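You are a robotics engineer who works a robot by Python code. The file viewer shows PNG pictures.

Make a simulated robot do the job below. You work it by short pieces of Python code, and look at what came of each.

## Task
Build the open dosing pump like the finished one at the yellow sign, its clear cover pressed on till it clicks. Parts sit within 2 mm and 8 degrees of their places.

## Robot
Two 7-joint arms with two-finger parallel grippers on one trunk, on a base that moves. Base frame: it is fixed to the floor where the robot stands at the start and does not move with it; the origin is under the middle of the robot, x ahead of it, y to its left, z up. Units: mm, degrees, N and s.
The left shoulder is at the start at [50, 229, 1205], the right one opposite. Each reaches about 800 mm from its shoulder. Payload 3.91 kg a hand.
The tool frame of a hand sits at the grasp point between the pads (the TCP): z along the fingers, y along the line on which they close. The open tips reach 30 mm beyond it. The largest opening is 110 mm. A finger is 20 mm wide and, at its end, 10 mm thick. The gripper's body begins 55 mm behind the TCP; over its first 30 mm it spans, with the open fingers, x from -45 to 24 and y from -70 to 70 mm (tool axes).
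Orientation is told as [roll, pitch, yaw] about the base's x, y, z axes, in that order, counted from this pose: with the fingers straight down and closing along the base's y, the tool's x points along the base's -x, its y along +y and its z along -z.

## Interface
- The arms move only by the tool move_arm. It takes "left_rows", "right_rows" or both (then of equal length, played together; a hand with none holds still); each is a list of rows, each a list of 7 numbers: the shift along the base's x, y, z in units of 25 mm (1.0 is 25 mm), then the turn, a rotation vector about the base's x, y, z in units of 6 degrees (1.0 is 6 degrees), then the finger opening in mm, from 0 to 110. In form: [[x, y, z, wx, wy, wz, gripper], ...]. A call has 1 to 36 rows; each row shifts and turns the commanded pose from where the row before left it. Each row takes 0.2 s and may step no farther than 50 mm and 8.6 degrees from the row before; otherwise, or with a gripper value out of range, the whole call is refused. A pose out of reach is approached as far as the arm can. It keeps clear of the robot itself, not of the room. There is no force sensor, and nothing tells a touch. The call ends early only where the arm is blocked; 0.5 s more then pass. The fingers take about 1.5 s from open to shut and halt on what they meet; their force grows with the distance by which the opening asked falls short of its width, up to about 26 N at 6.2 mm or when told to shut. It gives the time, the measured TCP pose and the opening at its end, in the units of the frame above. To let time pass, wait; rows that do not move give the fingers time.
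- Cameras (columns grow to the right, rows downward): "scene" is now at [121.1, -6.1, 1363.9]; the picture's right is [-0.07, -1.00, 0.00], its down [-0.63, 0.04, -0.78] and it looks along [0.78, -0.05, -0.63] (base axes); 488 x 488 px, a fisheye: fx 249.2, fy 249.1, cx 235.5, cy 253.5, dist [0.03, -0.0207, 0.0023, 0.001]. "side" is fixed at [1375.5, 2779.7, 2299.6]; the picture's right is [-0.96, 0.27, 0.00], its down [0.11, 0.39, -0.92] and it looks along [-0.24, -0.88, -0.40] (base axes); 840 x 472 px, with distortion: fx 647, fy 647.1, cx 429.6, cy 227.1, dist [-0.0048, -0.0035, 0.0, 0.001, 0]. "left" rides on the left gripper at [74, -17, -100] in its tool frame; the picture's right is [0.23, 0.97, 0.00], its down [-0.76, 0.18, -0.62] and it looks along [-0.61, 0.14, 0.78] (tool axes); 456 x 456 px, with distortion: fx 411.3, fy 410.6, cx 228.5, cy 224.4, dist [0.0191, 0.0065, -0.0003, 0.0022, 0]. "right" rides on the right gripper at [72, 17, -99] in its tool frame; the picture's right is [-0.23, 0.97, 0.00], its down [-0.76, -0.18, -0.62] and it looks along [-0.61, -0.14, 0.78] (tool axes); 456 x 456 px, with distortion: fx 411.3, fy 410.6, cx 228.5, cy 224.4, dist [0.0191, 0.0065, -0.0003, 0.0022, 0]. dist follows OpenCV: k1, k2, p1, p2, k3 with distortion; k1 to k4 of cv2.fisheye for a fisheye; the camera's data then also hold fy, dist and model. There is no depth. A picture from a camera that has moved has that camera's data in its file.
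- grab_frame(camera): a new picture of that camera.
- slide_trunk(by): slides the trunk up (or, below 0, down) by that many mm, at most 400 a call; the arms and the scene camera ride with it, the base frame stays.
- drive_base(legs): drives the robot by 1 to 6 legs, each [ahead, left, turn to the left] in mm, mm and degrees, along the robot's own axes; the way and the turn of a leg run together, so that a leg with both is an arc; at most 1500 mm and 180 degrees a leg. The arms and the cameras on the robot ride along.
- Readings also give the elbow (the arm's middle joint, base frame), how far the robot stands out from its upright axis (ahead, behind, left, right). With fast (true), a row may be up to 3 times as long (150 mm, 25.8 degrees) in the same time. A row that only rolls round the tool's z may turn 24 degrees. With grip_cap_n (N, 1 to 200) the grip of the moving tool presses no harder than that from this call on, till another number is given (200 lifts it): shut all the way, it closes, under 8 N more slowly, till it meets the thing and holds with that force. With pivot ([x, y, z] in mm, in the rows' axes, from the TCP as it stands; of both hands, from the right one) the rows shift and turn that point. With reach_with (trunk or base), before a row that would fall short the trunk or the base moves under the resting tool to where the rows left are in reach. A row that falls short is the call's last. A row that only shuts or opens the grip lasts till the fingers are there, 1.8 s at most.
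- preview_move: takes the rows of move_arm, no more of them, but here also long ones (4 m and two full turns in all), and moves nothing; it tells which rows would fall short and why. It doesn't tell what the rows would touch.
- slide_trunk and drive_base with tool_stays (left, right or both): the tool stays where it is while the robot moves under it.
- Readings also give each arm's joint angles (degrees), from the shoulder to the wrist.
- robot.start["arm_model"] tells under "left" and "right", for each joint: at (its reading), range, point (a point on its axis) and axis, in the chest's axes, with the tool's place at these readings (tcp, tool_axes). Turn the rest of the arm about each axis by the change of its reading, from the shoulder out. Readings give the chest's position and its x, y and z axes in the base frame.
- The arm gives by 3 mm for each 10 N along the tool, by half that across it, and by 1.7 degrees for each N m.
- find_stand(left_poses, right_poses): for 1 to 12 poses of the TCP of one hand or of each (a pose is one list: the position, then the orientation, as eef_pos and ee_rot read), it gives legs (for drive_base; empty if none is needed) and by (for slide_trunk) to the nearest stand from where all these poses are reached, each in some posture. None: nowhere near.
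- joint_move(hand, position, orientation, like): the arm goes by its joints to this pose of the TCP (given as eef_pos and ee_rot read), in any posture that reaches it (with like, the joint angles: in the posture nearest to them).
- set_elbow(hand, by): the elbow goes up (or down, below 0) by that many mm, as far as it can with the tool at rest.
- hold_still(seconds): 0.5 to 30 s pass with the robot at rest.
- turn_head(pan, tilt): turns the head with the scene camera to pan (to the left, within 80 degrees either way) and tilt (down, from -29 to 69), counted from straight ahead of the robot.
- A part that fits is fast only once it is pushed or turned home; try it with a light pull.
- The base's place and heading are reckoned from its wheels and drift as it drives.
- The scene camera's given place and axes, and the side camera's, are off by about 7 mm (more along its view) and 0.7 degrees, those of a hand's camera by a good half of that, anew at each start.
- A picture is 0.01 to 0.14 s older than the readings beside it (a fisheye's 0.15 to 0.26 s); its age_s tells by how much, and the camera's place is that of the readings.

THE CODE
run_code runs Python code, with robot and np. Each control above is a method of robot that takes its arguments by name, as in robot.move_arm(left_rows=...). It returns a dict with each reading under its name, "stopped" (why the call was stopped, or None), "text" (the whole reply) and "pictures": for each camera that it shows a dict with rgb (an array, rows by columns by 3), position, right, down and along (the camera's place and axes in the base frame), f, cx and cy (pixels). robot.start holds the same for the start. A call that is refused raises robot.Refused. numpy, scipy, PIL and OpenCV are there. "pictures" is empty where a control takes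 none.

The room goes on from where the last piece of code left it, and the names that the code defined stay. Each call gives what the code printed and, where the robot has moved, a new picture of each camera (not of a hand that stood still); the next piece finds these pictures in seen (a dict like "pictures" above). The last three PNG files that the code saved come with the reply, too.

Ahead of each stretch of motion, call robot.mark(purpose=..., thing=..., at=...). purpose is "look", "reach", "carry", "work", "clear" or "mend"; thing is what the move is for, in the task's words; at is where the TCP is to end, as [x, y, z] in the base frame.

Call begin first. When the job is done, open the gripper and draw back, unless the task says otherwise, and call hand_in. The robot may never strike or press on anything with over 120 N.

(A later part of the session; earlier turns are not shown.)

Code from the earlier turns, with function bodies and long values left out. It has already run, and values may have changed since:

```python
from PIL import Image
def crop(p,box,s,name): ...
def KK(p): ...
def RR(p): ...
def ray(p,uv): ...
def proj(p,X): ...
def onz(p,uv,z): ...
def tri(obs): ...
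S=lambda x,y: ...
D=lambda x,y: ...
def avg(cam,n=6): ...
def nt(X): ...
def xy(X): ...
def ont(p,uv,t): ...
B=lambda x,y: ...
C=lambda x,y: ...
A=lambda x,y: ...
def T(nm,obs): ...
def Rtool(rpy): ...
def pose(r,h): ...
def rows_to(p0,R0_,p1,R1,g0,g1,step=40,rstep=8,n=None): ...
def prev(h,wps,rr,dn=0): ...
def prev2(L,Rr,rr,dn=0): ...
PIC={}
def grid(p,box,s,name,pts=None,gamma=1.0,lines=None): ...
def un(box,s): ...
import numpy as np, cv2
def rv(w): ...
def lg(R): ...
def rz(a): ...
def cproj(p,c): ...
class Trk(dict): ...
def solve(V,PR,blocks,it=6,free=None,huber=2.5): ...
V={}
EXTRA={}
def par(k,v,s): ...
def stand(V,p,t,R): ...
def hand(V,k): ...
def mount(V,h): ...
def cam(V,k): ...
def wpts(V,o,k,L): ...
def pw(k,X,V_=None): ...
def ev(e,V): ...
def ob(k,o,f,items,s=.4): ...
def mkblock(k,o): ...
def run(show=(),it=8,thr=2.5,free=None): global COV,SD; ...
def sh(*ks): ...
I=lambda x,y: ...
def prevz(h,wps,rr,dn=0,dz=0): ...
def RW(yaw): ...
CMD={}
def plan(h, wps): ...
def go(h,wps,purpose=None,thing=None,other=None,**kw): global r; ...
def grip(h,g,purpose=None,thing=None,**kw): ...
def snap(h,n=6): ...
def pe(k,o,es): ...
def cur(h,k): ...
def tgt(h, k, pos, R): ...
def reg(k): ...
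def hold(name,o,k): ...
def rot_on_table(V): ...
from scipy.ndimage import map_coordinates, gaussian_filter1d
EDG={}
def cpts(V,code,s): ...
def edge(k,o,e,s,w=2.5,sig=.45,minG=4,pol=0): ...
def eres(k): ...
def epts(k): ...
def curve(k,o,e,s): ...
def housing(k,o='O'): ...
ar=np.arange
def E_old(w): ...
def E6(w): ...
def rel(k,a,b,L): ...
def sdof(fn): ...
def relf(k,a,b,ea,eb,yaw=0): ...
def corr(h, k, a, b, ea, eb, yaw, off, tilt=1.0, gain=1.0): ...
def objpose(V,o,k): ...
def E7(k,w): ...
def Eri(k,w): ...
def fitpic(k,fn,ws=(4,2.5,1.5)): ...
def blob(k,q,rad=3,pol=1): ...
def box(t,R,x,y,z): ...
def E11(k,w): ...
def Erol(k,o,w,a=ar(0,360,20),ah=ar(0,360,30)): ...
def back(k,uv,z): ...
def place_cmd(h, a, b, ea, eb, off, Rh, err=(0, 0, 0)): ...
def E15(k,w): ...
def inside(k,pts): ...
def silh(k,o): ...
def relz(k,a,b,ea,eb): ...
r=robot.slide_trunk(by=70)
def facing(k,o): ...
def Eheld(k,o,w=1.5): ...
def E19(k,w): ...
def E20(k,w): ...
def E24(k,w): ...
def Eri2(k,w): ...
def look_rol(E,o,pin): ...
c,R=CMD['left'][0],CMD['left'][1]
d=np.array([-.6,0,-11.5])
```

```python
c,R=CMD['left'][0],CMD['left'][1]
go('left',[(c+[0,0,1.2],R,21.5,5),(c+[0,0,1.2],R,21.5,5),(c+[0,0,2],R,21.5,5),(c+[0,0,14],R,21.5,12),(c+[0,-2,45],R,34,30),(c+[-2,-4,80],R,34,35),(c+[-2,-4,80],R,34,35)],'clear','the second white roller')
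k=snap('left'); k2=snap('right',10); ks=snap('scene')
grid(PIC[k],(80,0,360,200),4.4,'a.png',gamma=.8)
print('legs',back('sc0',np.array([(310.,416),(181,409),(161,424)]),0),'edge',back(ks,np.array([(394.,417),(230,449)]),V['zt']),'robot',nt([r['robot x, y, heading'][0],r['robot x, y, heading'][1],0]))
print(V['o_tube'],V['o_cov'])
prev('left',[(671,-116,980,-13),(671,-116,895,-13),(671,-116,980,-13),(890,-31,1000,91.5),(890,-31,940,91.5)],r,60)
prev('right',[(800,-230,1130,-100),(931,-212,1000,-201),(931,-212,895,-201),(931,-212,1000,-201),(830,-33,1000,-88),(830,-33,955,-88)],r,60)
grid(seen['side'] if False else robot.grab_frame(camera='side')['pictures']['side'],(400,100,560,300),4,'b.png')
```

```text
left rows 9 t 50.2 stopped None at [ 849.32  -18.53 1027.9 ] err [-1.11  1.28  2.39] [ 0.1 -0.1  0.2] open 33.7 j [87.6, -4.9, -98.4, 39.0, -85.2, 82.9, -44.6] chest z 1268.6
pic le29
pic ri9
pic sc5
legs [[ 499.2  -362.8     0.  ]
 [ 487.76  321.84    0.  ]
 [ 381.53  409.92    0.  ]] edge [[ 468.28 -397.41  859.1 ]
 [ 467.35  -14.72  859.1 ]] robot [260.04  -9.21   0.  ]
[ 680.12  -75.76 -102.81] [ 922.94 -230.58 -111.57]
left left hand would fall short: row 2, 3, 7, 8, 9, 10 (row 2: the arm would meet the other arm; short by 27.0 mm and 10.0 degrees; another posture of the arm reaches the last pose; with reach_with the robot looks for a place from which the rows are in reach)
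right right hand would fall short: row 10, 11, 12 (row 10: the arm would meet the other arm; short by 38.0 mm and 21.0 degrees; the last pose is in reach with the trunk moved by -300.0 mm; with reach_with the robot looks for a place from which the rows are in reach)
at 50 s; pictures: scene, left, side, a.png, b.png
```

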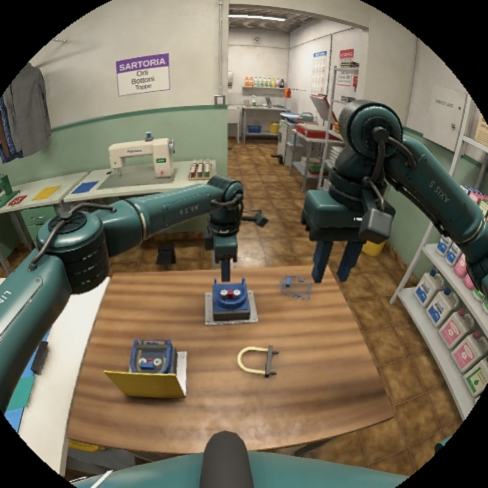

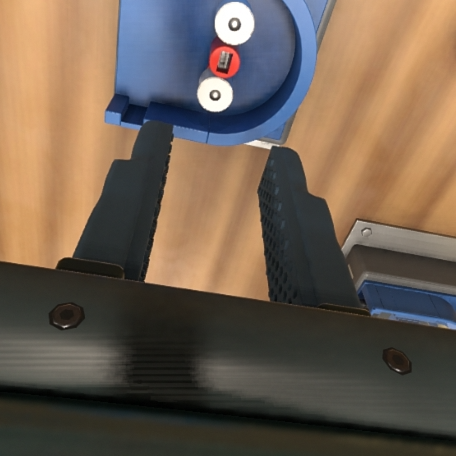

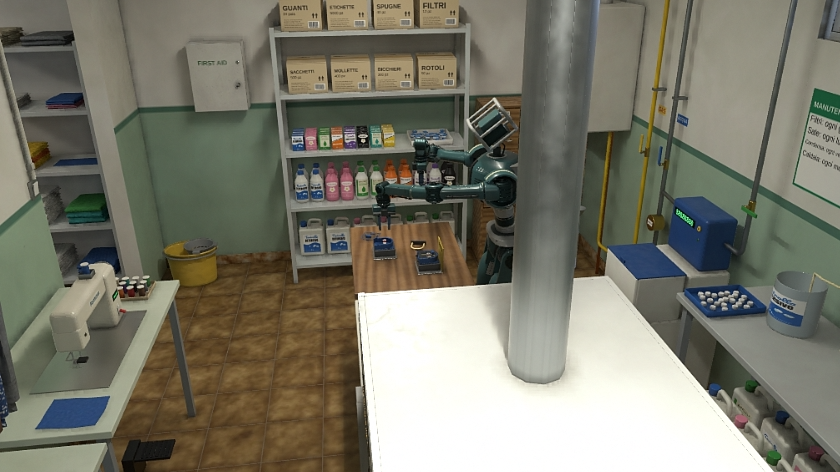

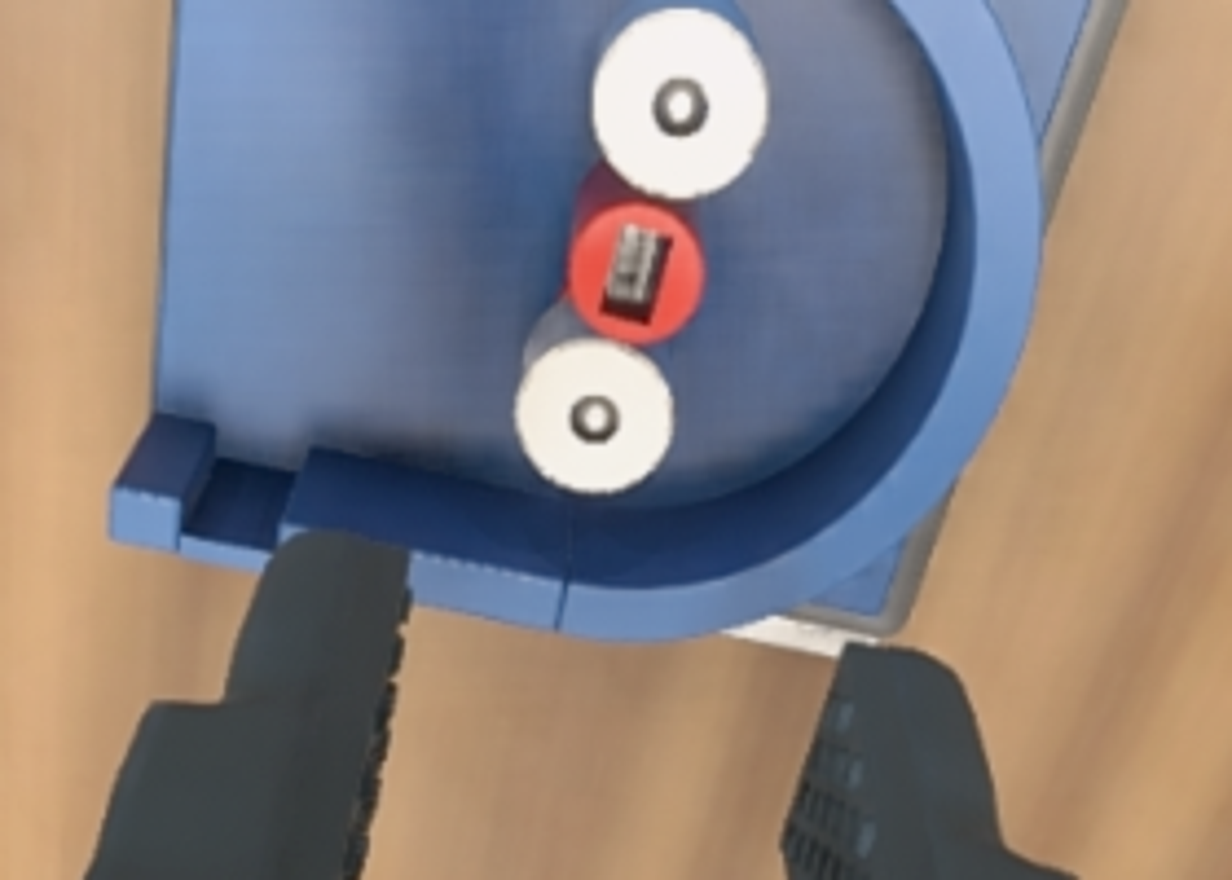

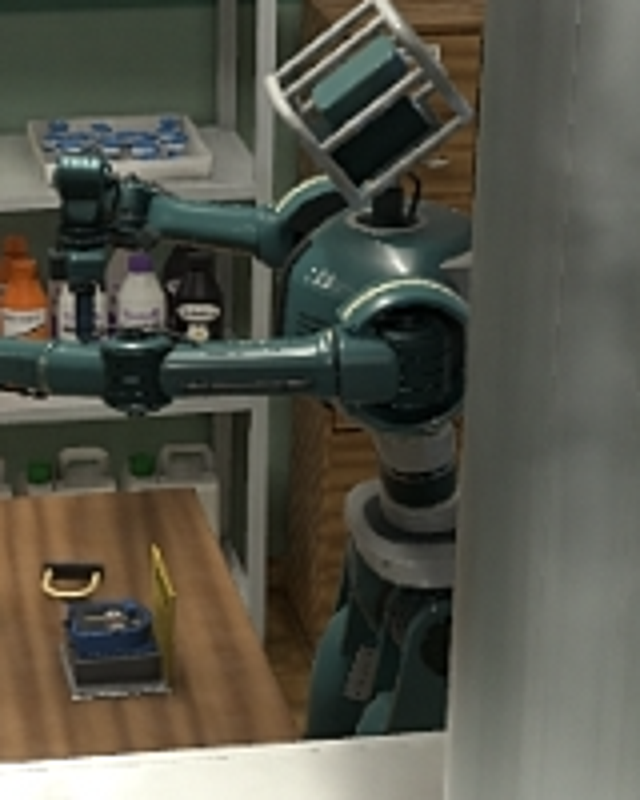

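```python
W_=(905,-270,1080,-201)
prev2([(800,-20,1040,60),(760,-40,1040,30),(671,-116,980,-13),(671,-116,895,-13),(671,-116,980,-13),(890,-31,1000,91.5),(890,-31,940,91.5),(890,-31,1020,91.5),(700,200,1100,60),(700,200,1100,60),(700,200,1100,60),(700,200,1100,60),(700,200,1100,60)],
      [(800,-250,1150,-70),(870,-270,1100,-140),W_,W_,W_,W_,W_,W_,(931,-212,1000,-201),(931,-212,895,-201),(931,-212,1000,-201),(830,-33,1000,-88),(830,-33,955,-88)],r,60)
```

```text
every row is in reach
at 50 s; pictures: scene, side
```

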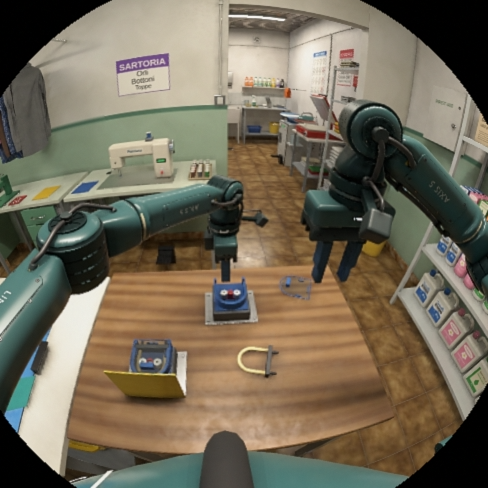

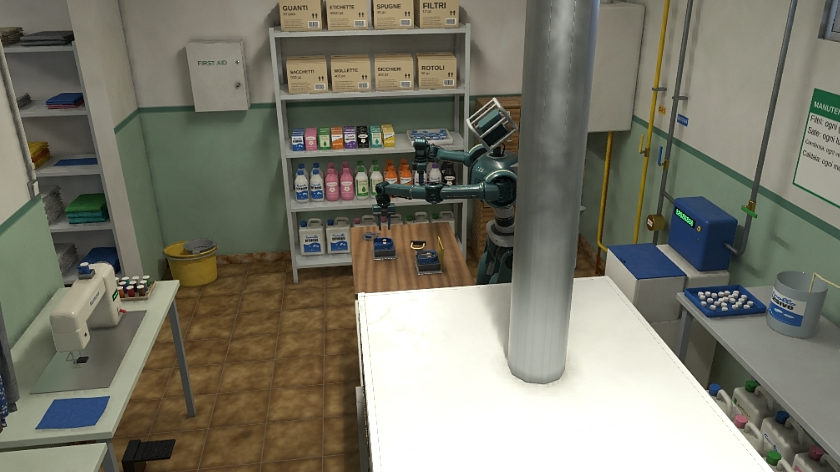

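```python
rb=r
robot.mark(purpose='reach',thing='the tube and the clear cover',at=[round(float(x),1) for x in xy(CMD['left'][0]+[60,0,0])])
r=robot.drive_base(legs=[[60,0,0]]); print(r['text'])
CUR=3; par('st3',[0]*3,[2.5,2.5,.3])
for h in CMD:
    t0_,R0_=pose(rb,h); t1_,R1_=pose(r,h); print(h,nt(t1_-t0_),lg(R1_@R0_.T))
print(nt(np.array(r['chest position'])-rb['chest position']))
k=snap('left'); k2=snap('right',10); ks=snap('scene')
grid(PIC[k],(150,0,456,220),4,'a.png',lines=housing(k),gamma=.8)
grid(PIC[k2],(150,0,456,270),4,'b.png',lines=housing(k2),gamma=.8)
```

```text
time: 51.6
left_eef_pos: [895.2, -150.4, 1027.9]
left_ee_rot: [-0.1, -0.1, 83.4]
left_opening: 33.7
left_joint angles: [87.6, -4.9, -98.4, 38.9, -85.3, 82.9, -44.7]
left_elbow: [697.5, 69.5, 1251.5]
right_eef_pos: [673.8, -272.2, 1197.5]
right_ee_rot: [0.0, -0.1, -8.2]
right_opening: 31.5
right_joint angles: [84.8, 40.4, -60.4, 115.1, -82.1, 115.4, -104.5]
right_elbow: [552.0, -510.2, 1254.3]
trunk travel left (down, up): [-489.0, 14.0]
robot x, y, heading: [318.1, -61.8, -8.1]
stands out: [642.0, 295.0, 295.0, 486.0]
chest position: [316.9, -58.8, 1269.6]
chest axes: [[0.9899, -0.142, 0.0005], [0.142, 0.9899, 0.0], [-0.0005, 0.0001, 1.0]]
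head pan, tilt: [-3.8, 39.0]
left [58.25  0.51  0.  ] [-0.  -0.   0.1]
right [59.31  0.17  0.5 ] [-0.  -0.   0.1]
[60.5   0.34  1.  ]
pic le30
pic ri10
pic sc6
at 52 s; pictures: scene, right, left, side, a.png, b.png
```

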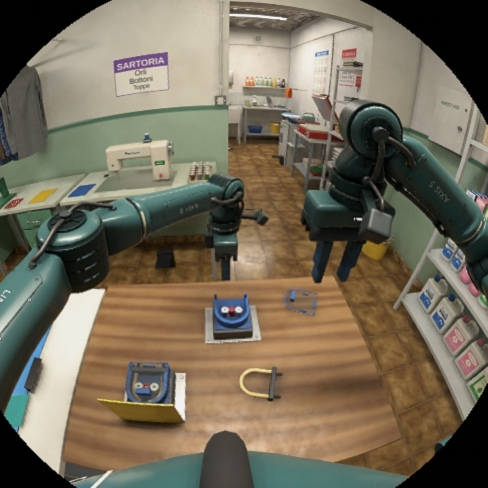

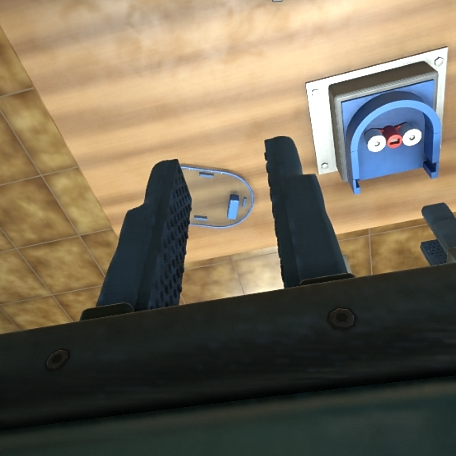

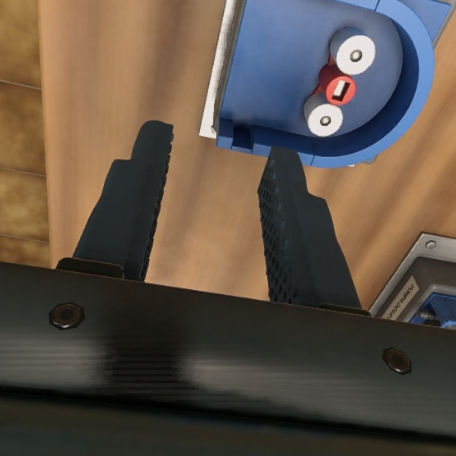

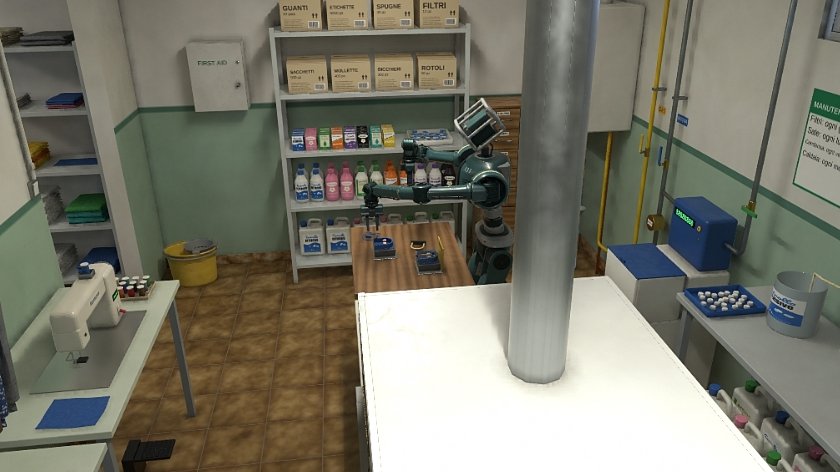

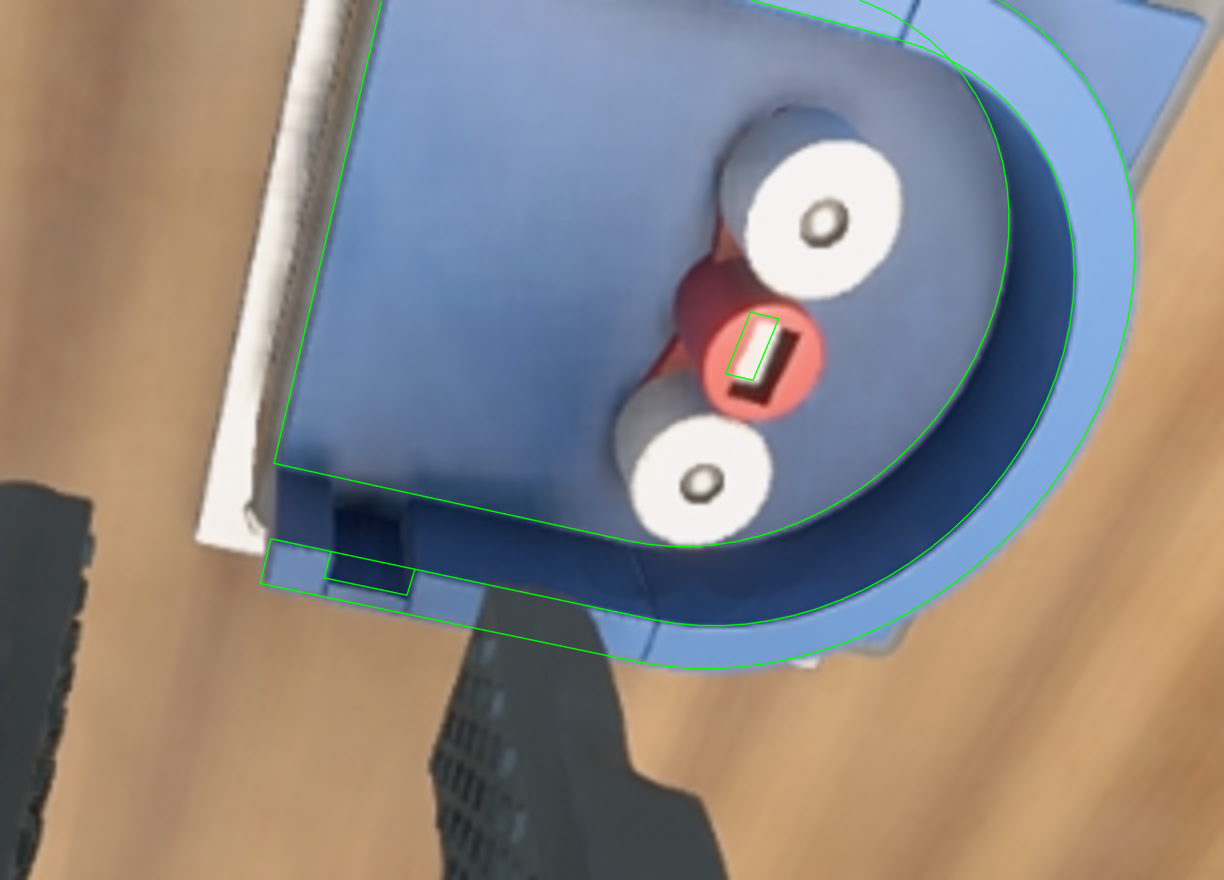

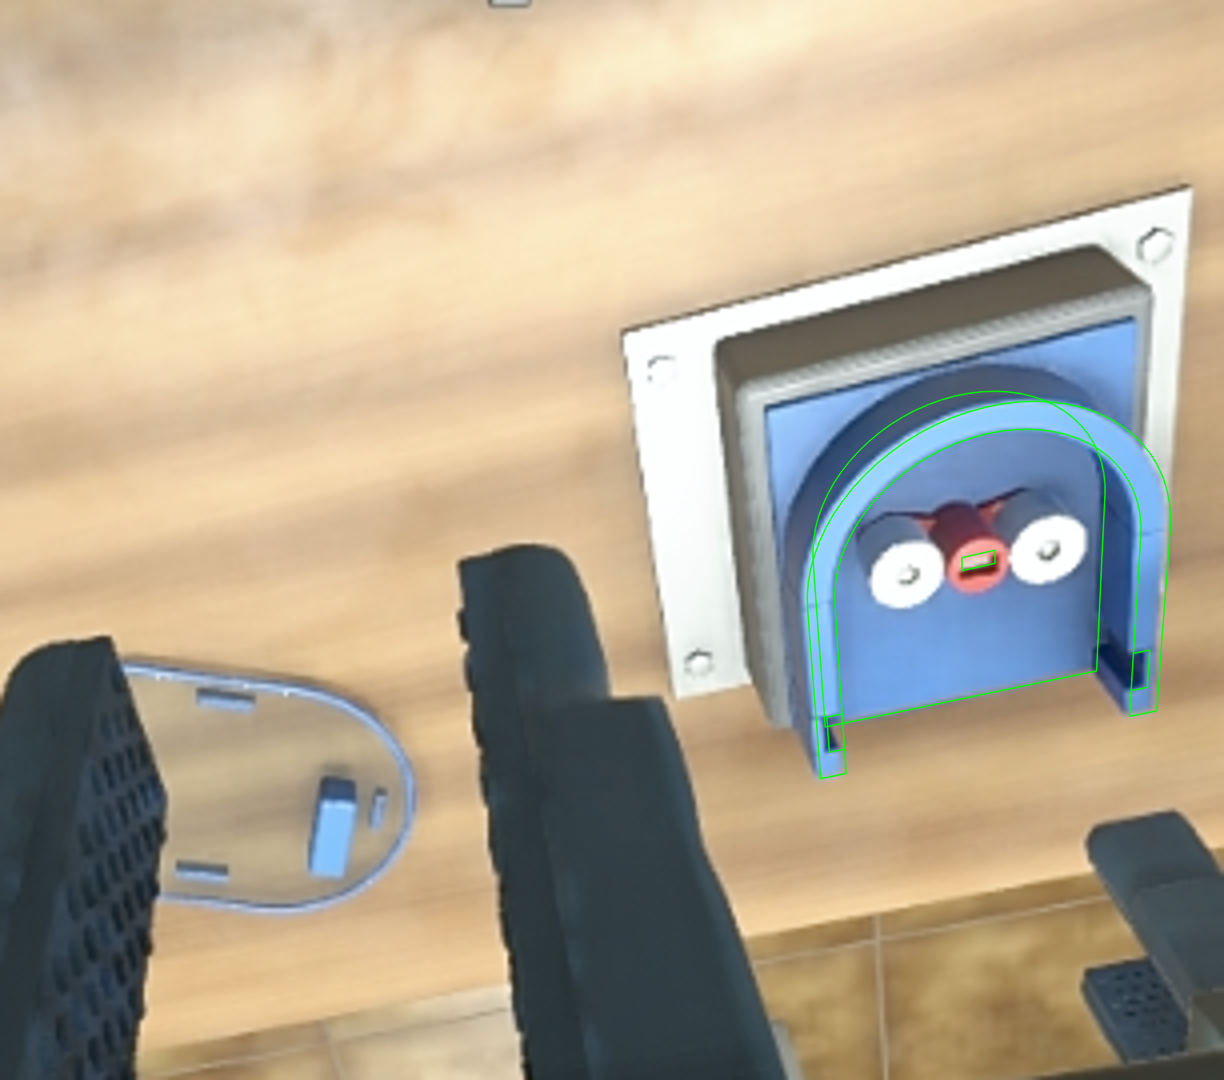

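```python
for h in CMD: CMD[h][0]=CMD[h][0]+[59.7,.5,0]; CMD[h][1]=rz(.1)@CMD[h][1]
def E30(k,w):
    edge(k,'O','Ro*C,Ro*S,wz',list(ar(90,118,6))+list(ar(146,246,6)),w); edge(k,'O','Ri*C,Ri*S,wz',ar(90,268,6),w); edge(k,'O','Ri*C,Ri*S,fz',ar(114,200,6),w)
    edge(k,'O','ue,s,fz',ar(-26,33,6),w); edge(k,'O','s,Ro,wz',ar(27,53,4),w)
def Eri3(k,w):
    edge(k,'O','Ro*C,Ro*S,wz',ar(94,270,8),w); edge(k,'O','Ri*C,Ri*S,wz',ar(94,270,8),w); edge(k,'O','s,-Ro,wz',ar(5,52,8),w); edge(k,'O','s,Ro,wz',ar(5,52,8),w); edge(k,'O','ue,s,fz',ar(-25,33,8),w); edge(k,'O','Ro*C,Ro*S,fz',ar(205,245,8),w)
def E29(k,w):
    edge(k,'O','Ro*C,Ro*S,wz',list(ar(90,120,6))+list(ar(148,205,6)),w); edge(k,'O','Ri*C,Ri*S,wz',ar(90,210,6),w); edge(k,'O','Ri*C,Ri*S,fz',ar(110,180,6),w)
    edge(k,'O','ue,s,fz',ar(-10,33,6),w); edge(k,'O','s,Ro,wz',list(ar(3,17,4))+list(ar(38,53,4)),w); edge(k,'O','ue,s,wz',[38,40,42],w)
fitpic('le29',E29,(3,1.5)); fitpic('le30',E30,(3,1.5)); fitpic('ri10',Eri3,(2.5,1.5)); V['h_ri9']=V['h_ri8'].copy(); fitpic('ri9',Eri3,(2,1.5))
ob('ri10','O',un((150,0),4),[('pu0,-pv,pz',(623,333)),('pu0,pv,pz',(1192,188)),('pu1,-pv,pz',(677,698)),('bu0,-bv,bz',(661,372)),('bu0,bv,bz',(1155,246)),('bu1,-bv,bz',(699,662))],.5)
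par('o_rotR',V['o_rotQ'].copy(),[1,1,4,.5,.3,.3])
for k_,rad in (('le29',3),('le30',3)):
    for e in ('-rp,0,pinz','rp,0,pinz'):
        q0=pe(k_,'rotR',[e])[0]; q=blob(k_,q0,rad); print(k_,q0,q); ob(k_,'rotR',I,[(e,q)],.4)
    edge(k_,'rotR','rhub*C,rhub*S,hubz',ar(0,360,20),2)
run(['st3','o_rotR','o_O','mnt_right','mnt_left','o_tube','o_cov','tv','tu1','tz','su0','su1','sv'],thr=3.5)
def cw(X):  # fitted frame -> command frame of this stand
    s=V['st3']; c=np.array([600.,0,0]); return rz(-s[2])@(np.array(X,float)-c-[s[0],s[1],0])+c
o=V['o_tube']; pc=cw(wpts(V,'tube',None,[[(V['tu0']+V['tu1'])/2,0,0]])[0]); yw=o[2]+90; print(pc,yw)
ok=go('left',[([850,-25,1035],70,33,30),([740,-70,1015],22,32,35),([pc[0]+3,pc[1]+3,975],yw+2,30,30),([pc[0]+1.5,pc[1],945],yw,30,15),([pc[0]+1.5,pc[1],945],yw,30,15)],'reach','the tube',
   other=[([800,-250,1150],-70,32,45,8.5),([870,-270,1100],-140,34,45,8.5),([905,-270,1080],-201.5,36,45,8.5)])
if ok:
    k=snap('left'); k2=snap('right')
    grid(PIC[k],(130,0,456,220),4,'a.png',pe(k,'tube',[f'{u},{s}tv,{z}' for u in('tu0','tu1') for s in('','-') for z in('tz',)]),gamma=.8)
```

```text
le29 [233.33  21.89] [234.18  23.64]
le29 [216.02  94.09] [214.96  94.57]
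le30 [355.38  54.33] [355.43  55.06]
le30 [326.77 120.11] [325.09 120.05]
cost 1764 n 2923
st3 [ 0.58  1.28 -0.22] +- [0.42 0.65 0.12]
o_rotR [850.17 -31.54  88.65  46.13   0.19   0.03] +- [0.19 0.23 0.35 0.32 0.28 0.29]
o_O [850.63 -32.03   1.51] +- [0.14 0.18 0.05]
mnt_right [ 7.76  2.39 -6.73  0.22  0.03 -0.11] +- [0.35 0.36 0.71 0.09 0.1  0.07]
mnt_left [ 1.23  4.39 -1.78 -0.26  0.13  0.35] +- [0.22 0.17 0.54 0.07 0.06 0.05]
o_tube [ 680.05  -75.78 -102.81] +- [0.44 0.35 0.23]
o_cov [ 922.94 -230.59 -111.56] +- [2.5  1.19 0.51]
tv 39.52 +- [0.21]
tu1 45.02 +- [0.26]
tz 20.85 +- [0.65]
su0 33.89 +- [0.11]
su1 45.41 +- [0.11]
sv 40.51 +- [0.17]
[ 670.94 -116.29  858.92] -12.808046371930502
left rows 26 t 57.3 stopped None at [ 670.   -113.04  946.4 ] err [-2.44  3.25  1.4 ] [ 0.03 -0.31  0.31] open 30.4 j [82.9, -4.6, -106.2, 89.0, -97.4, 74.4, -97.1] chest z 1263.0
right rows 26 t 57.3 stopped None at [ 903.12 -269.26 1078.8 ] err [-1.88  0.74 -1.2 ] [ 0.06 -0.13 -0.2 ] open 35.8 j [87.9, 36.0, -85.0, 66.6, -93.0, 92.7, 52.4] chest z 1263.0
pic le31
pic ri11
at 57 s; pictures: scene, right, left, side, a.png
```

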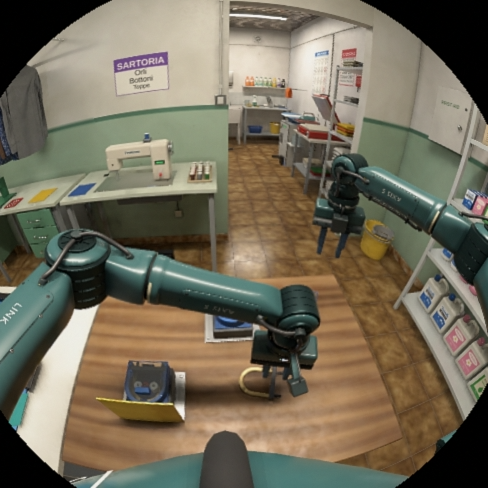

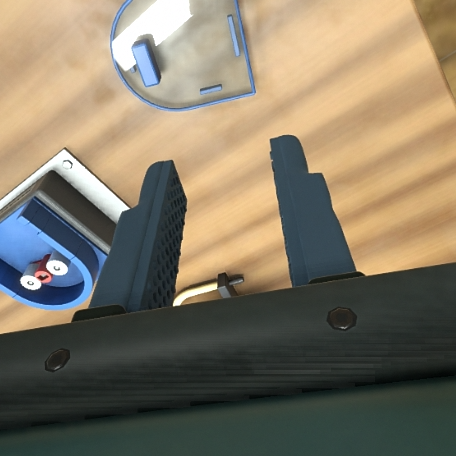

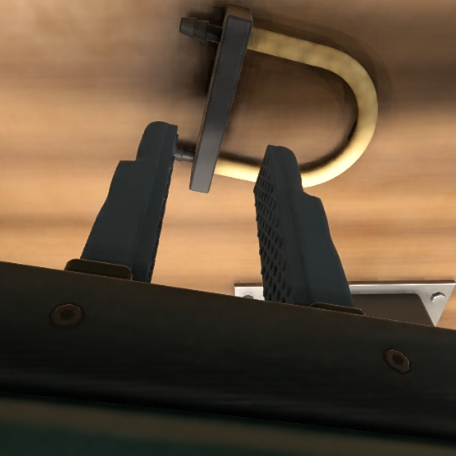

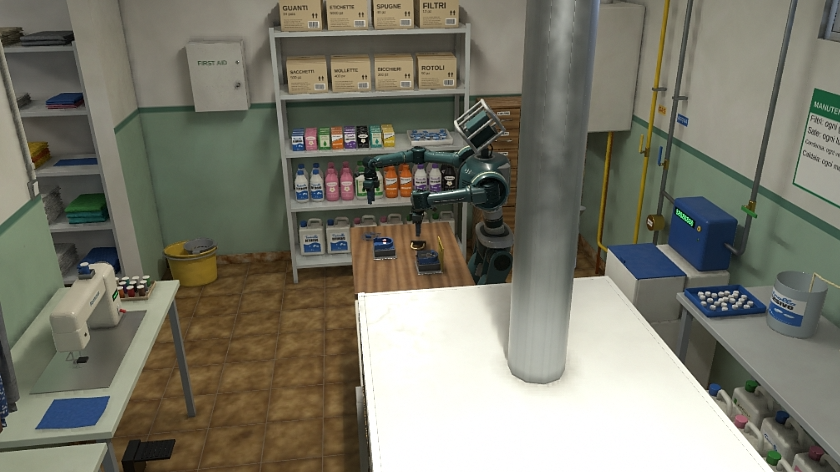

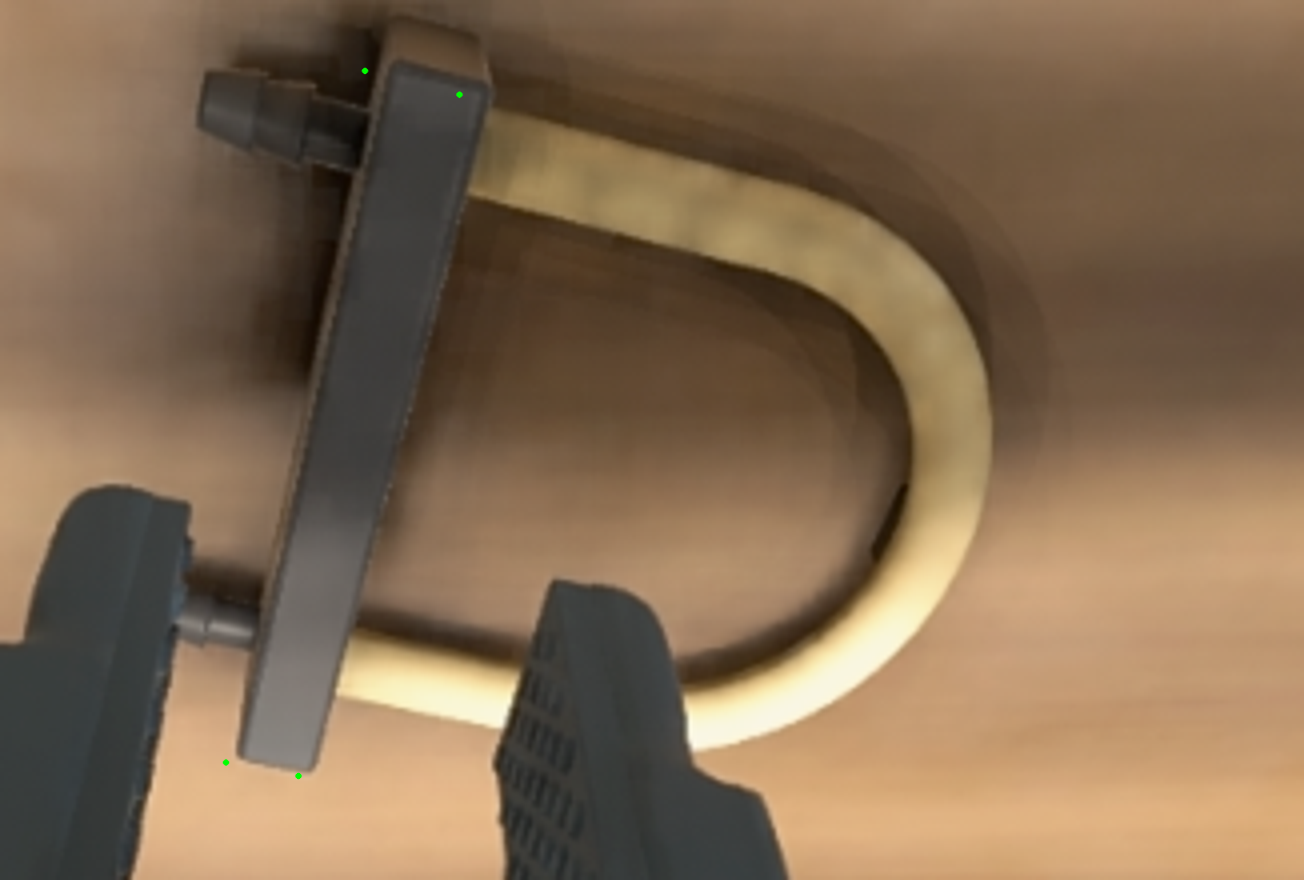

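```python
k='le31'
Image.fromarray(np.hstack([grid(PIC[k],(205,0,275,60),9,None,gamma=.5),grid(PIC[k],(170,145,240,205),9,None,gamma=.6)])).save('a.png')
Image.fromarray(np.hstack([grid(PIC[k],(220,265,280,315),9,None,pe(k,'O',['pu0,-pv,pz','bu0,-bv,bz'])),grid(PIC[k],(396,265,456,315),9,None,pe(k,'O',['pu0,pv,pz','bu0,bv,bz']))])).save('b.png')
grid(PIC['ri11'],(0,0,280,320),4,'c.png',np.vstack([pe('ri11','O',['pu1,-pv,pz','bu1,-bv,bz']),pe('ri11','cov',['cu,cv,cvz','cu,-cv,cvz']),pe('ri11','tube',['tu1,tv,tz','tu0,tv,tz'])]),lines=housing('ri11'))
```

```text
at 57 s; pictures: a.png, b.png, c.png
```

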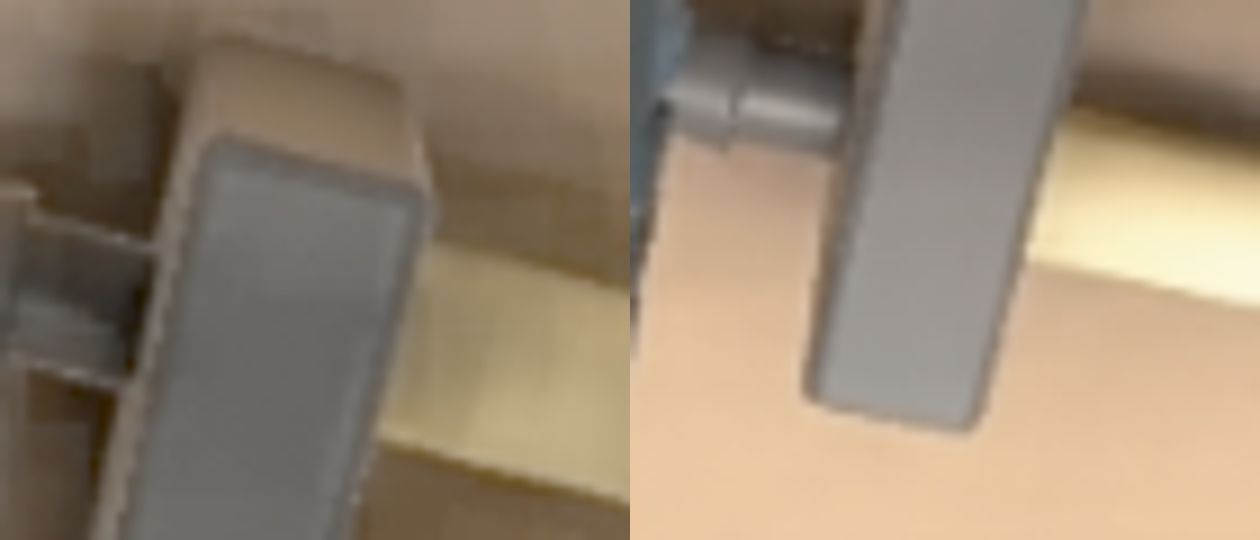

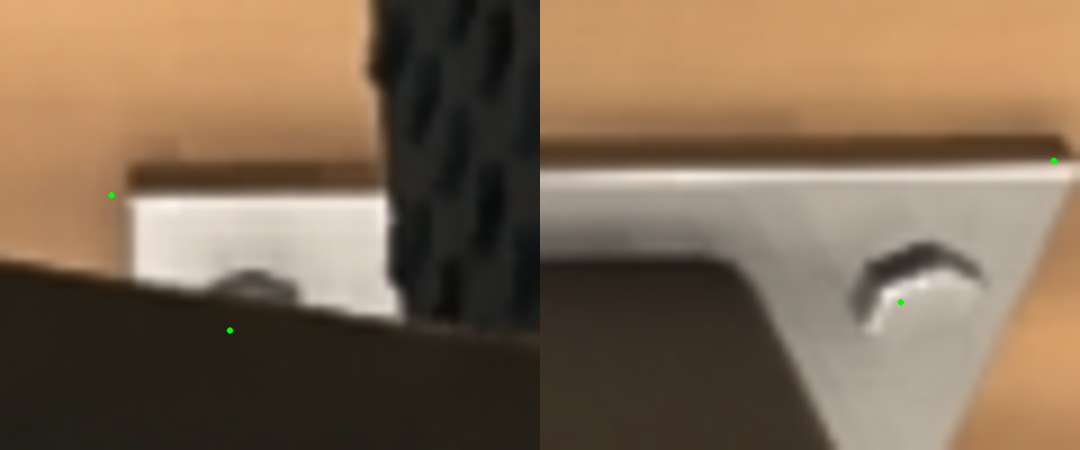

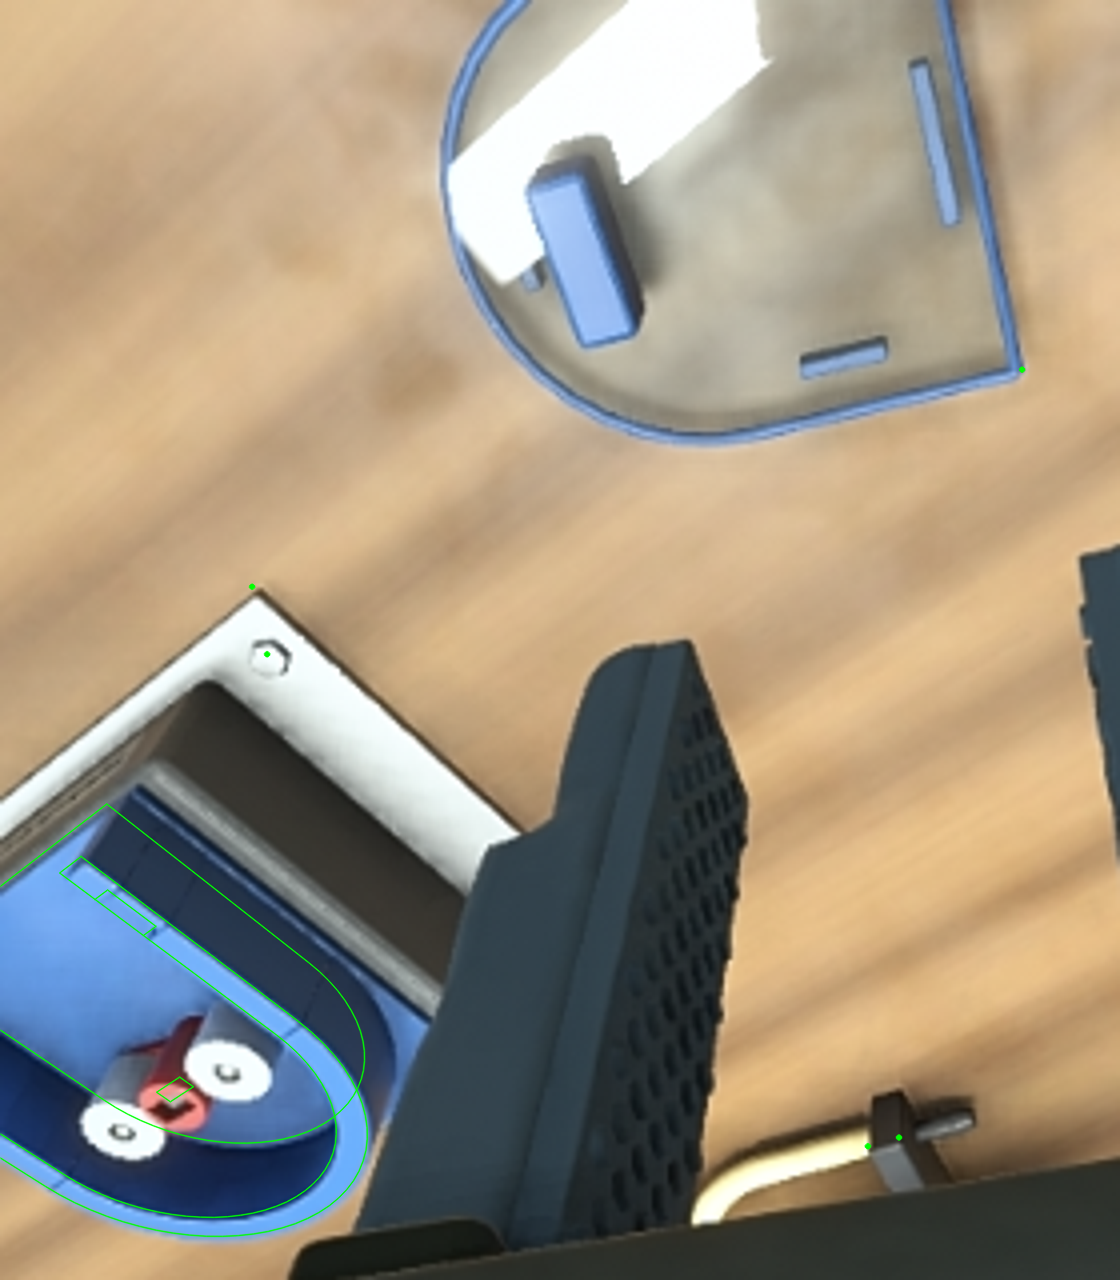

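```python
k='le31'
ob(k,'tube',un((205,0),9),[('tu1,-tv,tz',(205,130)),('tu0,-tv,tz',(437,185)),('tu1,-tv,0',(203,33)),('tu0,-tv,0',(403,75))],.6)
ob(k,'tube',un((170,145),9),[('tu1,tv,tz',(180,405)),('tu0,tv,tz',(348,438))],.5)
ob(k,'O',un((220,265),9),[('pu0,-pv,pz',(128,194))],.5); ob(k,'O',un((396,265),9),[('pu0,pv,pz',(538,163))],.6)
f=un((0,0),4)
ob('ri11','O',f,[('pu1,-pv,pz',(257,593)),('bu1,-bv,bz',(269,661)),('ue,-Ro,wz',(84,863))],.5); ob('ri11','cov',f,[('cu,-cv,cvz',(1023,378))],.6)
ob('ri11','tube',f,[('tu1,tv,tz',(902,1143)),('tu0,tv,tz',(871,1151)),('tu1,tv,0',(902,1092)),('tu0,tv,0',(873,1099))],.6)
run(['o_tube','h_le31','h_ri11','tv','tu1','tz'],thr=3.5)
def Eri11(k,w):
    edge(k,'O','Ro*C,Ro*S,wz',list(ar(94,190,8))+list(ar(215,270,8)),w); edge(k,'O','Ri*C,Ri*S,wz',ar(94,270,8),w); edge(k,'O','s,-Ro,wz',ar(5,52,8),w)
Eri11('ri11',1.8)
par('tr',30.5,2); par('tc',0,3); par('tzc',9,3); par('ta',4,1)
def ridge(k,o,e,s,rad,w=3,sig=.45):
    s=np.array(s,float); code=compile(e,'','eval'); X=wpts(V,o,k,cpts(V,code,s)); q=pw(k,X); q2=pw(k,wpts(V,o,k,cpts(V,code,s+.01)))
    tg=q2-q; tg/=np.linalg.norm(tg,axis=1)[:,None]; nr=np.c_[-tg[:,1],tg[:,0]]; t,R=cam(V,k); dep=(X-t)@R[:,2]
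    im=PIC[k]['rgb'].astype(float); keep=[];uv=[];ws=[]
    for i in range(len(s)):
        hw=rad*PIC[k]['f']/dep[i]; ds=np.arange(-hw-w-1,hw+w+1.01,.1)
        pts=q[i]+ds[:,None,None]*nr[i]+np.array([-1.5,0,1.5])[None,:,None]*tg[i]
        if pts.min()<1 or pts.max()>454: continue
        pr=np.stack([map_coordinates(im[...,c],[pts[...,1],pts[...,0]],order=1).mean(1) for c in range(3)],1)
        g=np.linalg.norm(gaussian_filter1d(pr,5,axis=0,order=1,mode='nearest'),axis=1)*10
        m1=np.abs(ds+hw)<w; m2=np.abs(ds-hw)<w; a=ds[m1][g[m1].argmax()]; b=ds[m2][g[m2].argmax()]
        if min(g[m1].max(),g[m2].max())<6: continue
        keep.append(i); uv.append(q[i]+(a+b)/2*nr[i]); ws.append((b-a)/2*dep[i]/PIC[k]['f'])
    key='e_%s_%s_%s_%g'%(k,o,e,s[0])
    if not keep: return
    s=s[keep];uv=np.array(uv);nr=nr[keep]; EDG[key]=(k,o,e,s,uv,nr,sig)
    EXTRA[key]=lambda V:((pw(k,wpts(V,o,k,cpts(V,code,s)),V)-uv)*nr).sum(1)/sig
    return np.round(np.median(ws),2)
def tubeE(k,o,w,arc,neg,pos):
    out=[]
    if len(arc): out.append(ridge(k,o,'tc+tr*C,tr*S,tzc',arc,V['ta'],w))
    if len(neg): out.append(ridge(k,o,'s,-tr,tzc',neg,V['ta'],w))
    if len(pos): out.append(ridge(k,o,'s,tr,tzc',pos,V['ta'],w))
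    return out
for w in (4,2):
    print(tubeE('le31','tube',w,ar(104,270,10),ar(3,33,5),ar(19,34,4)),tubeE('ri0','tube',w*.6,ar(94,270,12),ar(3,33,6),ar(3,33,6)),tubeE('ri1','tube',w*.6,list(ar(94,140,12))+list(ar(186,270,12)),ar(3,33,6),ar(3,33,6)),tubeE('ri2','tube',w*.6,ar(94,240,12),[],ar(3,33,6)))
    run(thr=3.5)
sh('o_tube','tr','tc','tzc','tv','tu1','tz','h_le31','mnt_right'); eres('le31')
def tubeL(k,o):
    L=[curve(k,o,'tc+tr*C,tr*S,tzc',ar(90,271,5))]+[curve(k,o,f's,{g}tr,tzc',[0,18,36]) for g in('','-')]
    for z in ('0','tz'): L.append(pe(k,o,[f'tu0,-tv,{z}',f'tu1,-tv,{z}',f'tu1,tv,{z}',f'tu0,tv,{z}',f'tu0,-tv,{z}']))
    return L
grid(PIC['le31'],(130,0,456,220),4,'a.png',epts('le31'),lines=tubeL('le31','tube'),gamma=.8)
```

```text
cost 1799 n 2967
o_tube [ 679.84  -75.4  -103.01] +- [0.29 0.28 0.14]
h_le31 [ 0.5  -1.28 -0.22 -0.03  0.08  0.07] +- [0.33 0.31 0.33 0.09 0.09 0.08]
h_ri11 [ 1.42 -0.52  0.12 -0.02  0.07 -0.16] +- [0.37 0.37 0.39 0.09 0.1  0.09]
tv 39.61 +- [0.13]
tu1 45.26 +- [0.15]
tz 20.88 +- [0.4]
[np.float64(4.27), np.float64(4.61), np.float64(3.68)] [np.float64(3.77), np.float64(3.49), np.float64(3.25)] [np.float64(4.41), np.float64(4.32), np.float64(3.99)] [np.float64(4.19), np.float64(4.31)]
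cost 1842 n 3102
[np.float64(4.28), np.float64(4.61), np.float64(3.7)] [np.float64(3.89), np.float64(3.48), np.float64(3.25)] [np.float64(4.36), np.float64(4.36), np.float64(4.0)] [np.float64(4.22), np.float64(4.32)]
cost 1841 n 3102
o_tube [ 680.07  -75.49 -103.21] +- [0.25 0.27 0.13]
tr 31.1 +- [0.08]
tc 1.27 +- [0.17]
tzc 9.1 +- [0.37]
tv 39.62 +- [0.12]
tu1 45.27 +- [0.15]
tz 20.9 +- [0.38]
h_le31 [ 0.51 -1.21  0.08 -0.03  0.11  0.07] +- [0.33 0.3  0.29 0.09 0.09 0.08]
mnt_right [ 7.67  2.4  -6.84  0.27  0.03 -0.12] +- [0.31 0.32 0.64 0.08 0.09 0.07]
   e_le31_tube_tc+tr*C,tr*S,tzc_104 16 mean 0.03 sd 0.32
   e_le31_tube_s,-tr,tzc_3 6 mean -0.06 sd 0.08
   e_le31_tube_s,tr,tzc_19 4 mean -0.30 sd 0.04
at 57 s; pictures: a.png
```

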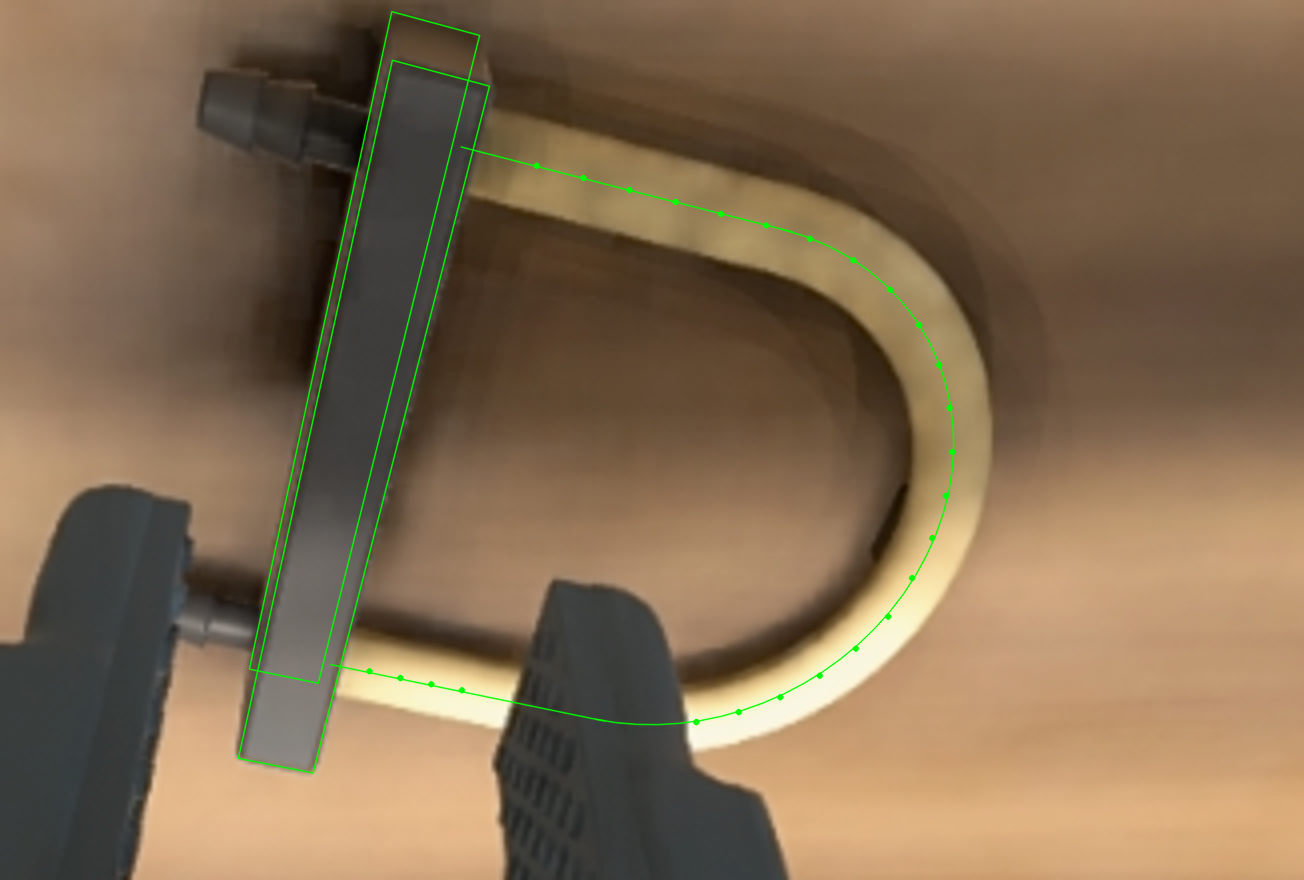

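```python
o=V['o_tube']; pc=wpts(V,'tube',None,[[(V['tu0']+V['tu1'])/2,0,36]])[0]
p,R=tgt('left','le31',pc,o[2]+90); print(p-CMD['left'][0])
go('left',[(p+[0,0,20],R,24,18),(p,R,22,10),(p,R,22,8)],'reach','the tube')
k=snap('left')
grip('left',0); k2=snap('left')
grid(PIC[k],(130,0,456,260),3.8,'a.png',lines=tubeL(k,'tube'),gamma=.7)
grid(PIC[k2],(130,0,456,260),3.8,'b.png',lines=tubeL(k2,'tube'),gamma=.7)
```

```text
[  0.01  -1.13 -51.31]
left rows 5 t 58.9 stopped None at [ 669.79 -115.7   895.4 ] err [-2.67  1.72  1.71] [0.19 0.16 0.03] open 21.5 j [77.6, -6.4, -110.2, 83.2, -100.4, 70.4, -100.2] chest z 1263.0
pic le32
left rows 1 t 59.7 stopped None at [ 669.89 -115.68  895.4 ] err [-2.57  1.74  1.71] [0.19 0.16 0.03] open 8.9 j [77.6, -6.4, -110.2, 83.2, -100.4, 70.4, -100.2] chest z 1263.0
pic le33
at 60 s; pictures: scene, left, side, a.png, b.png
```

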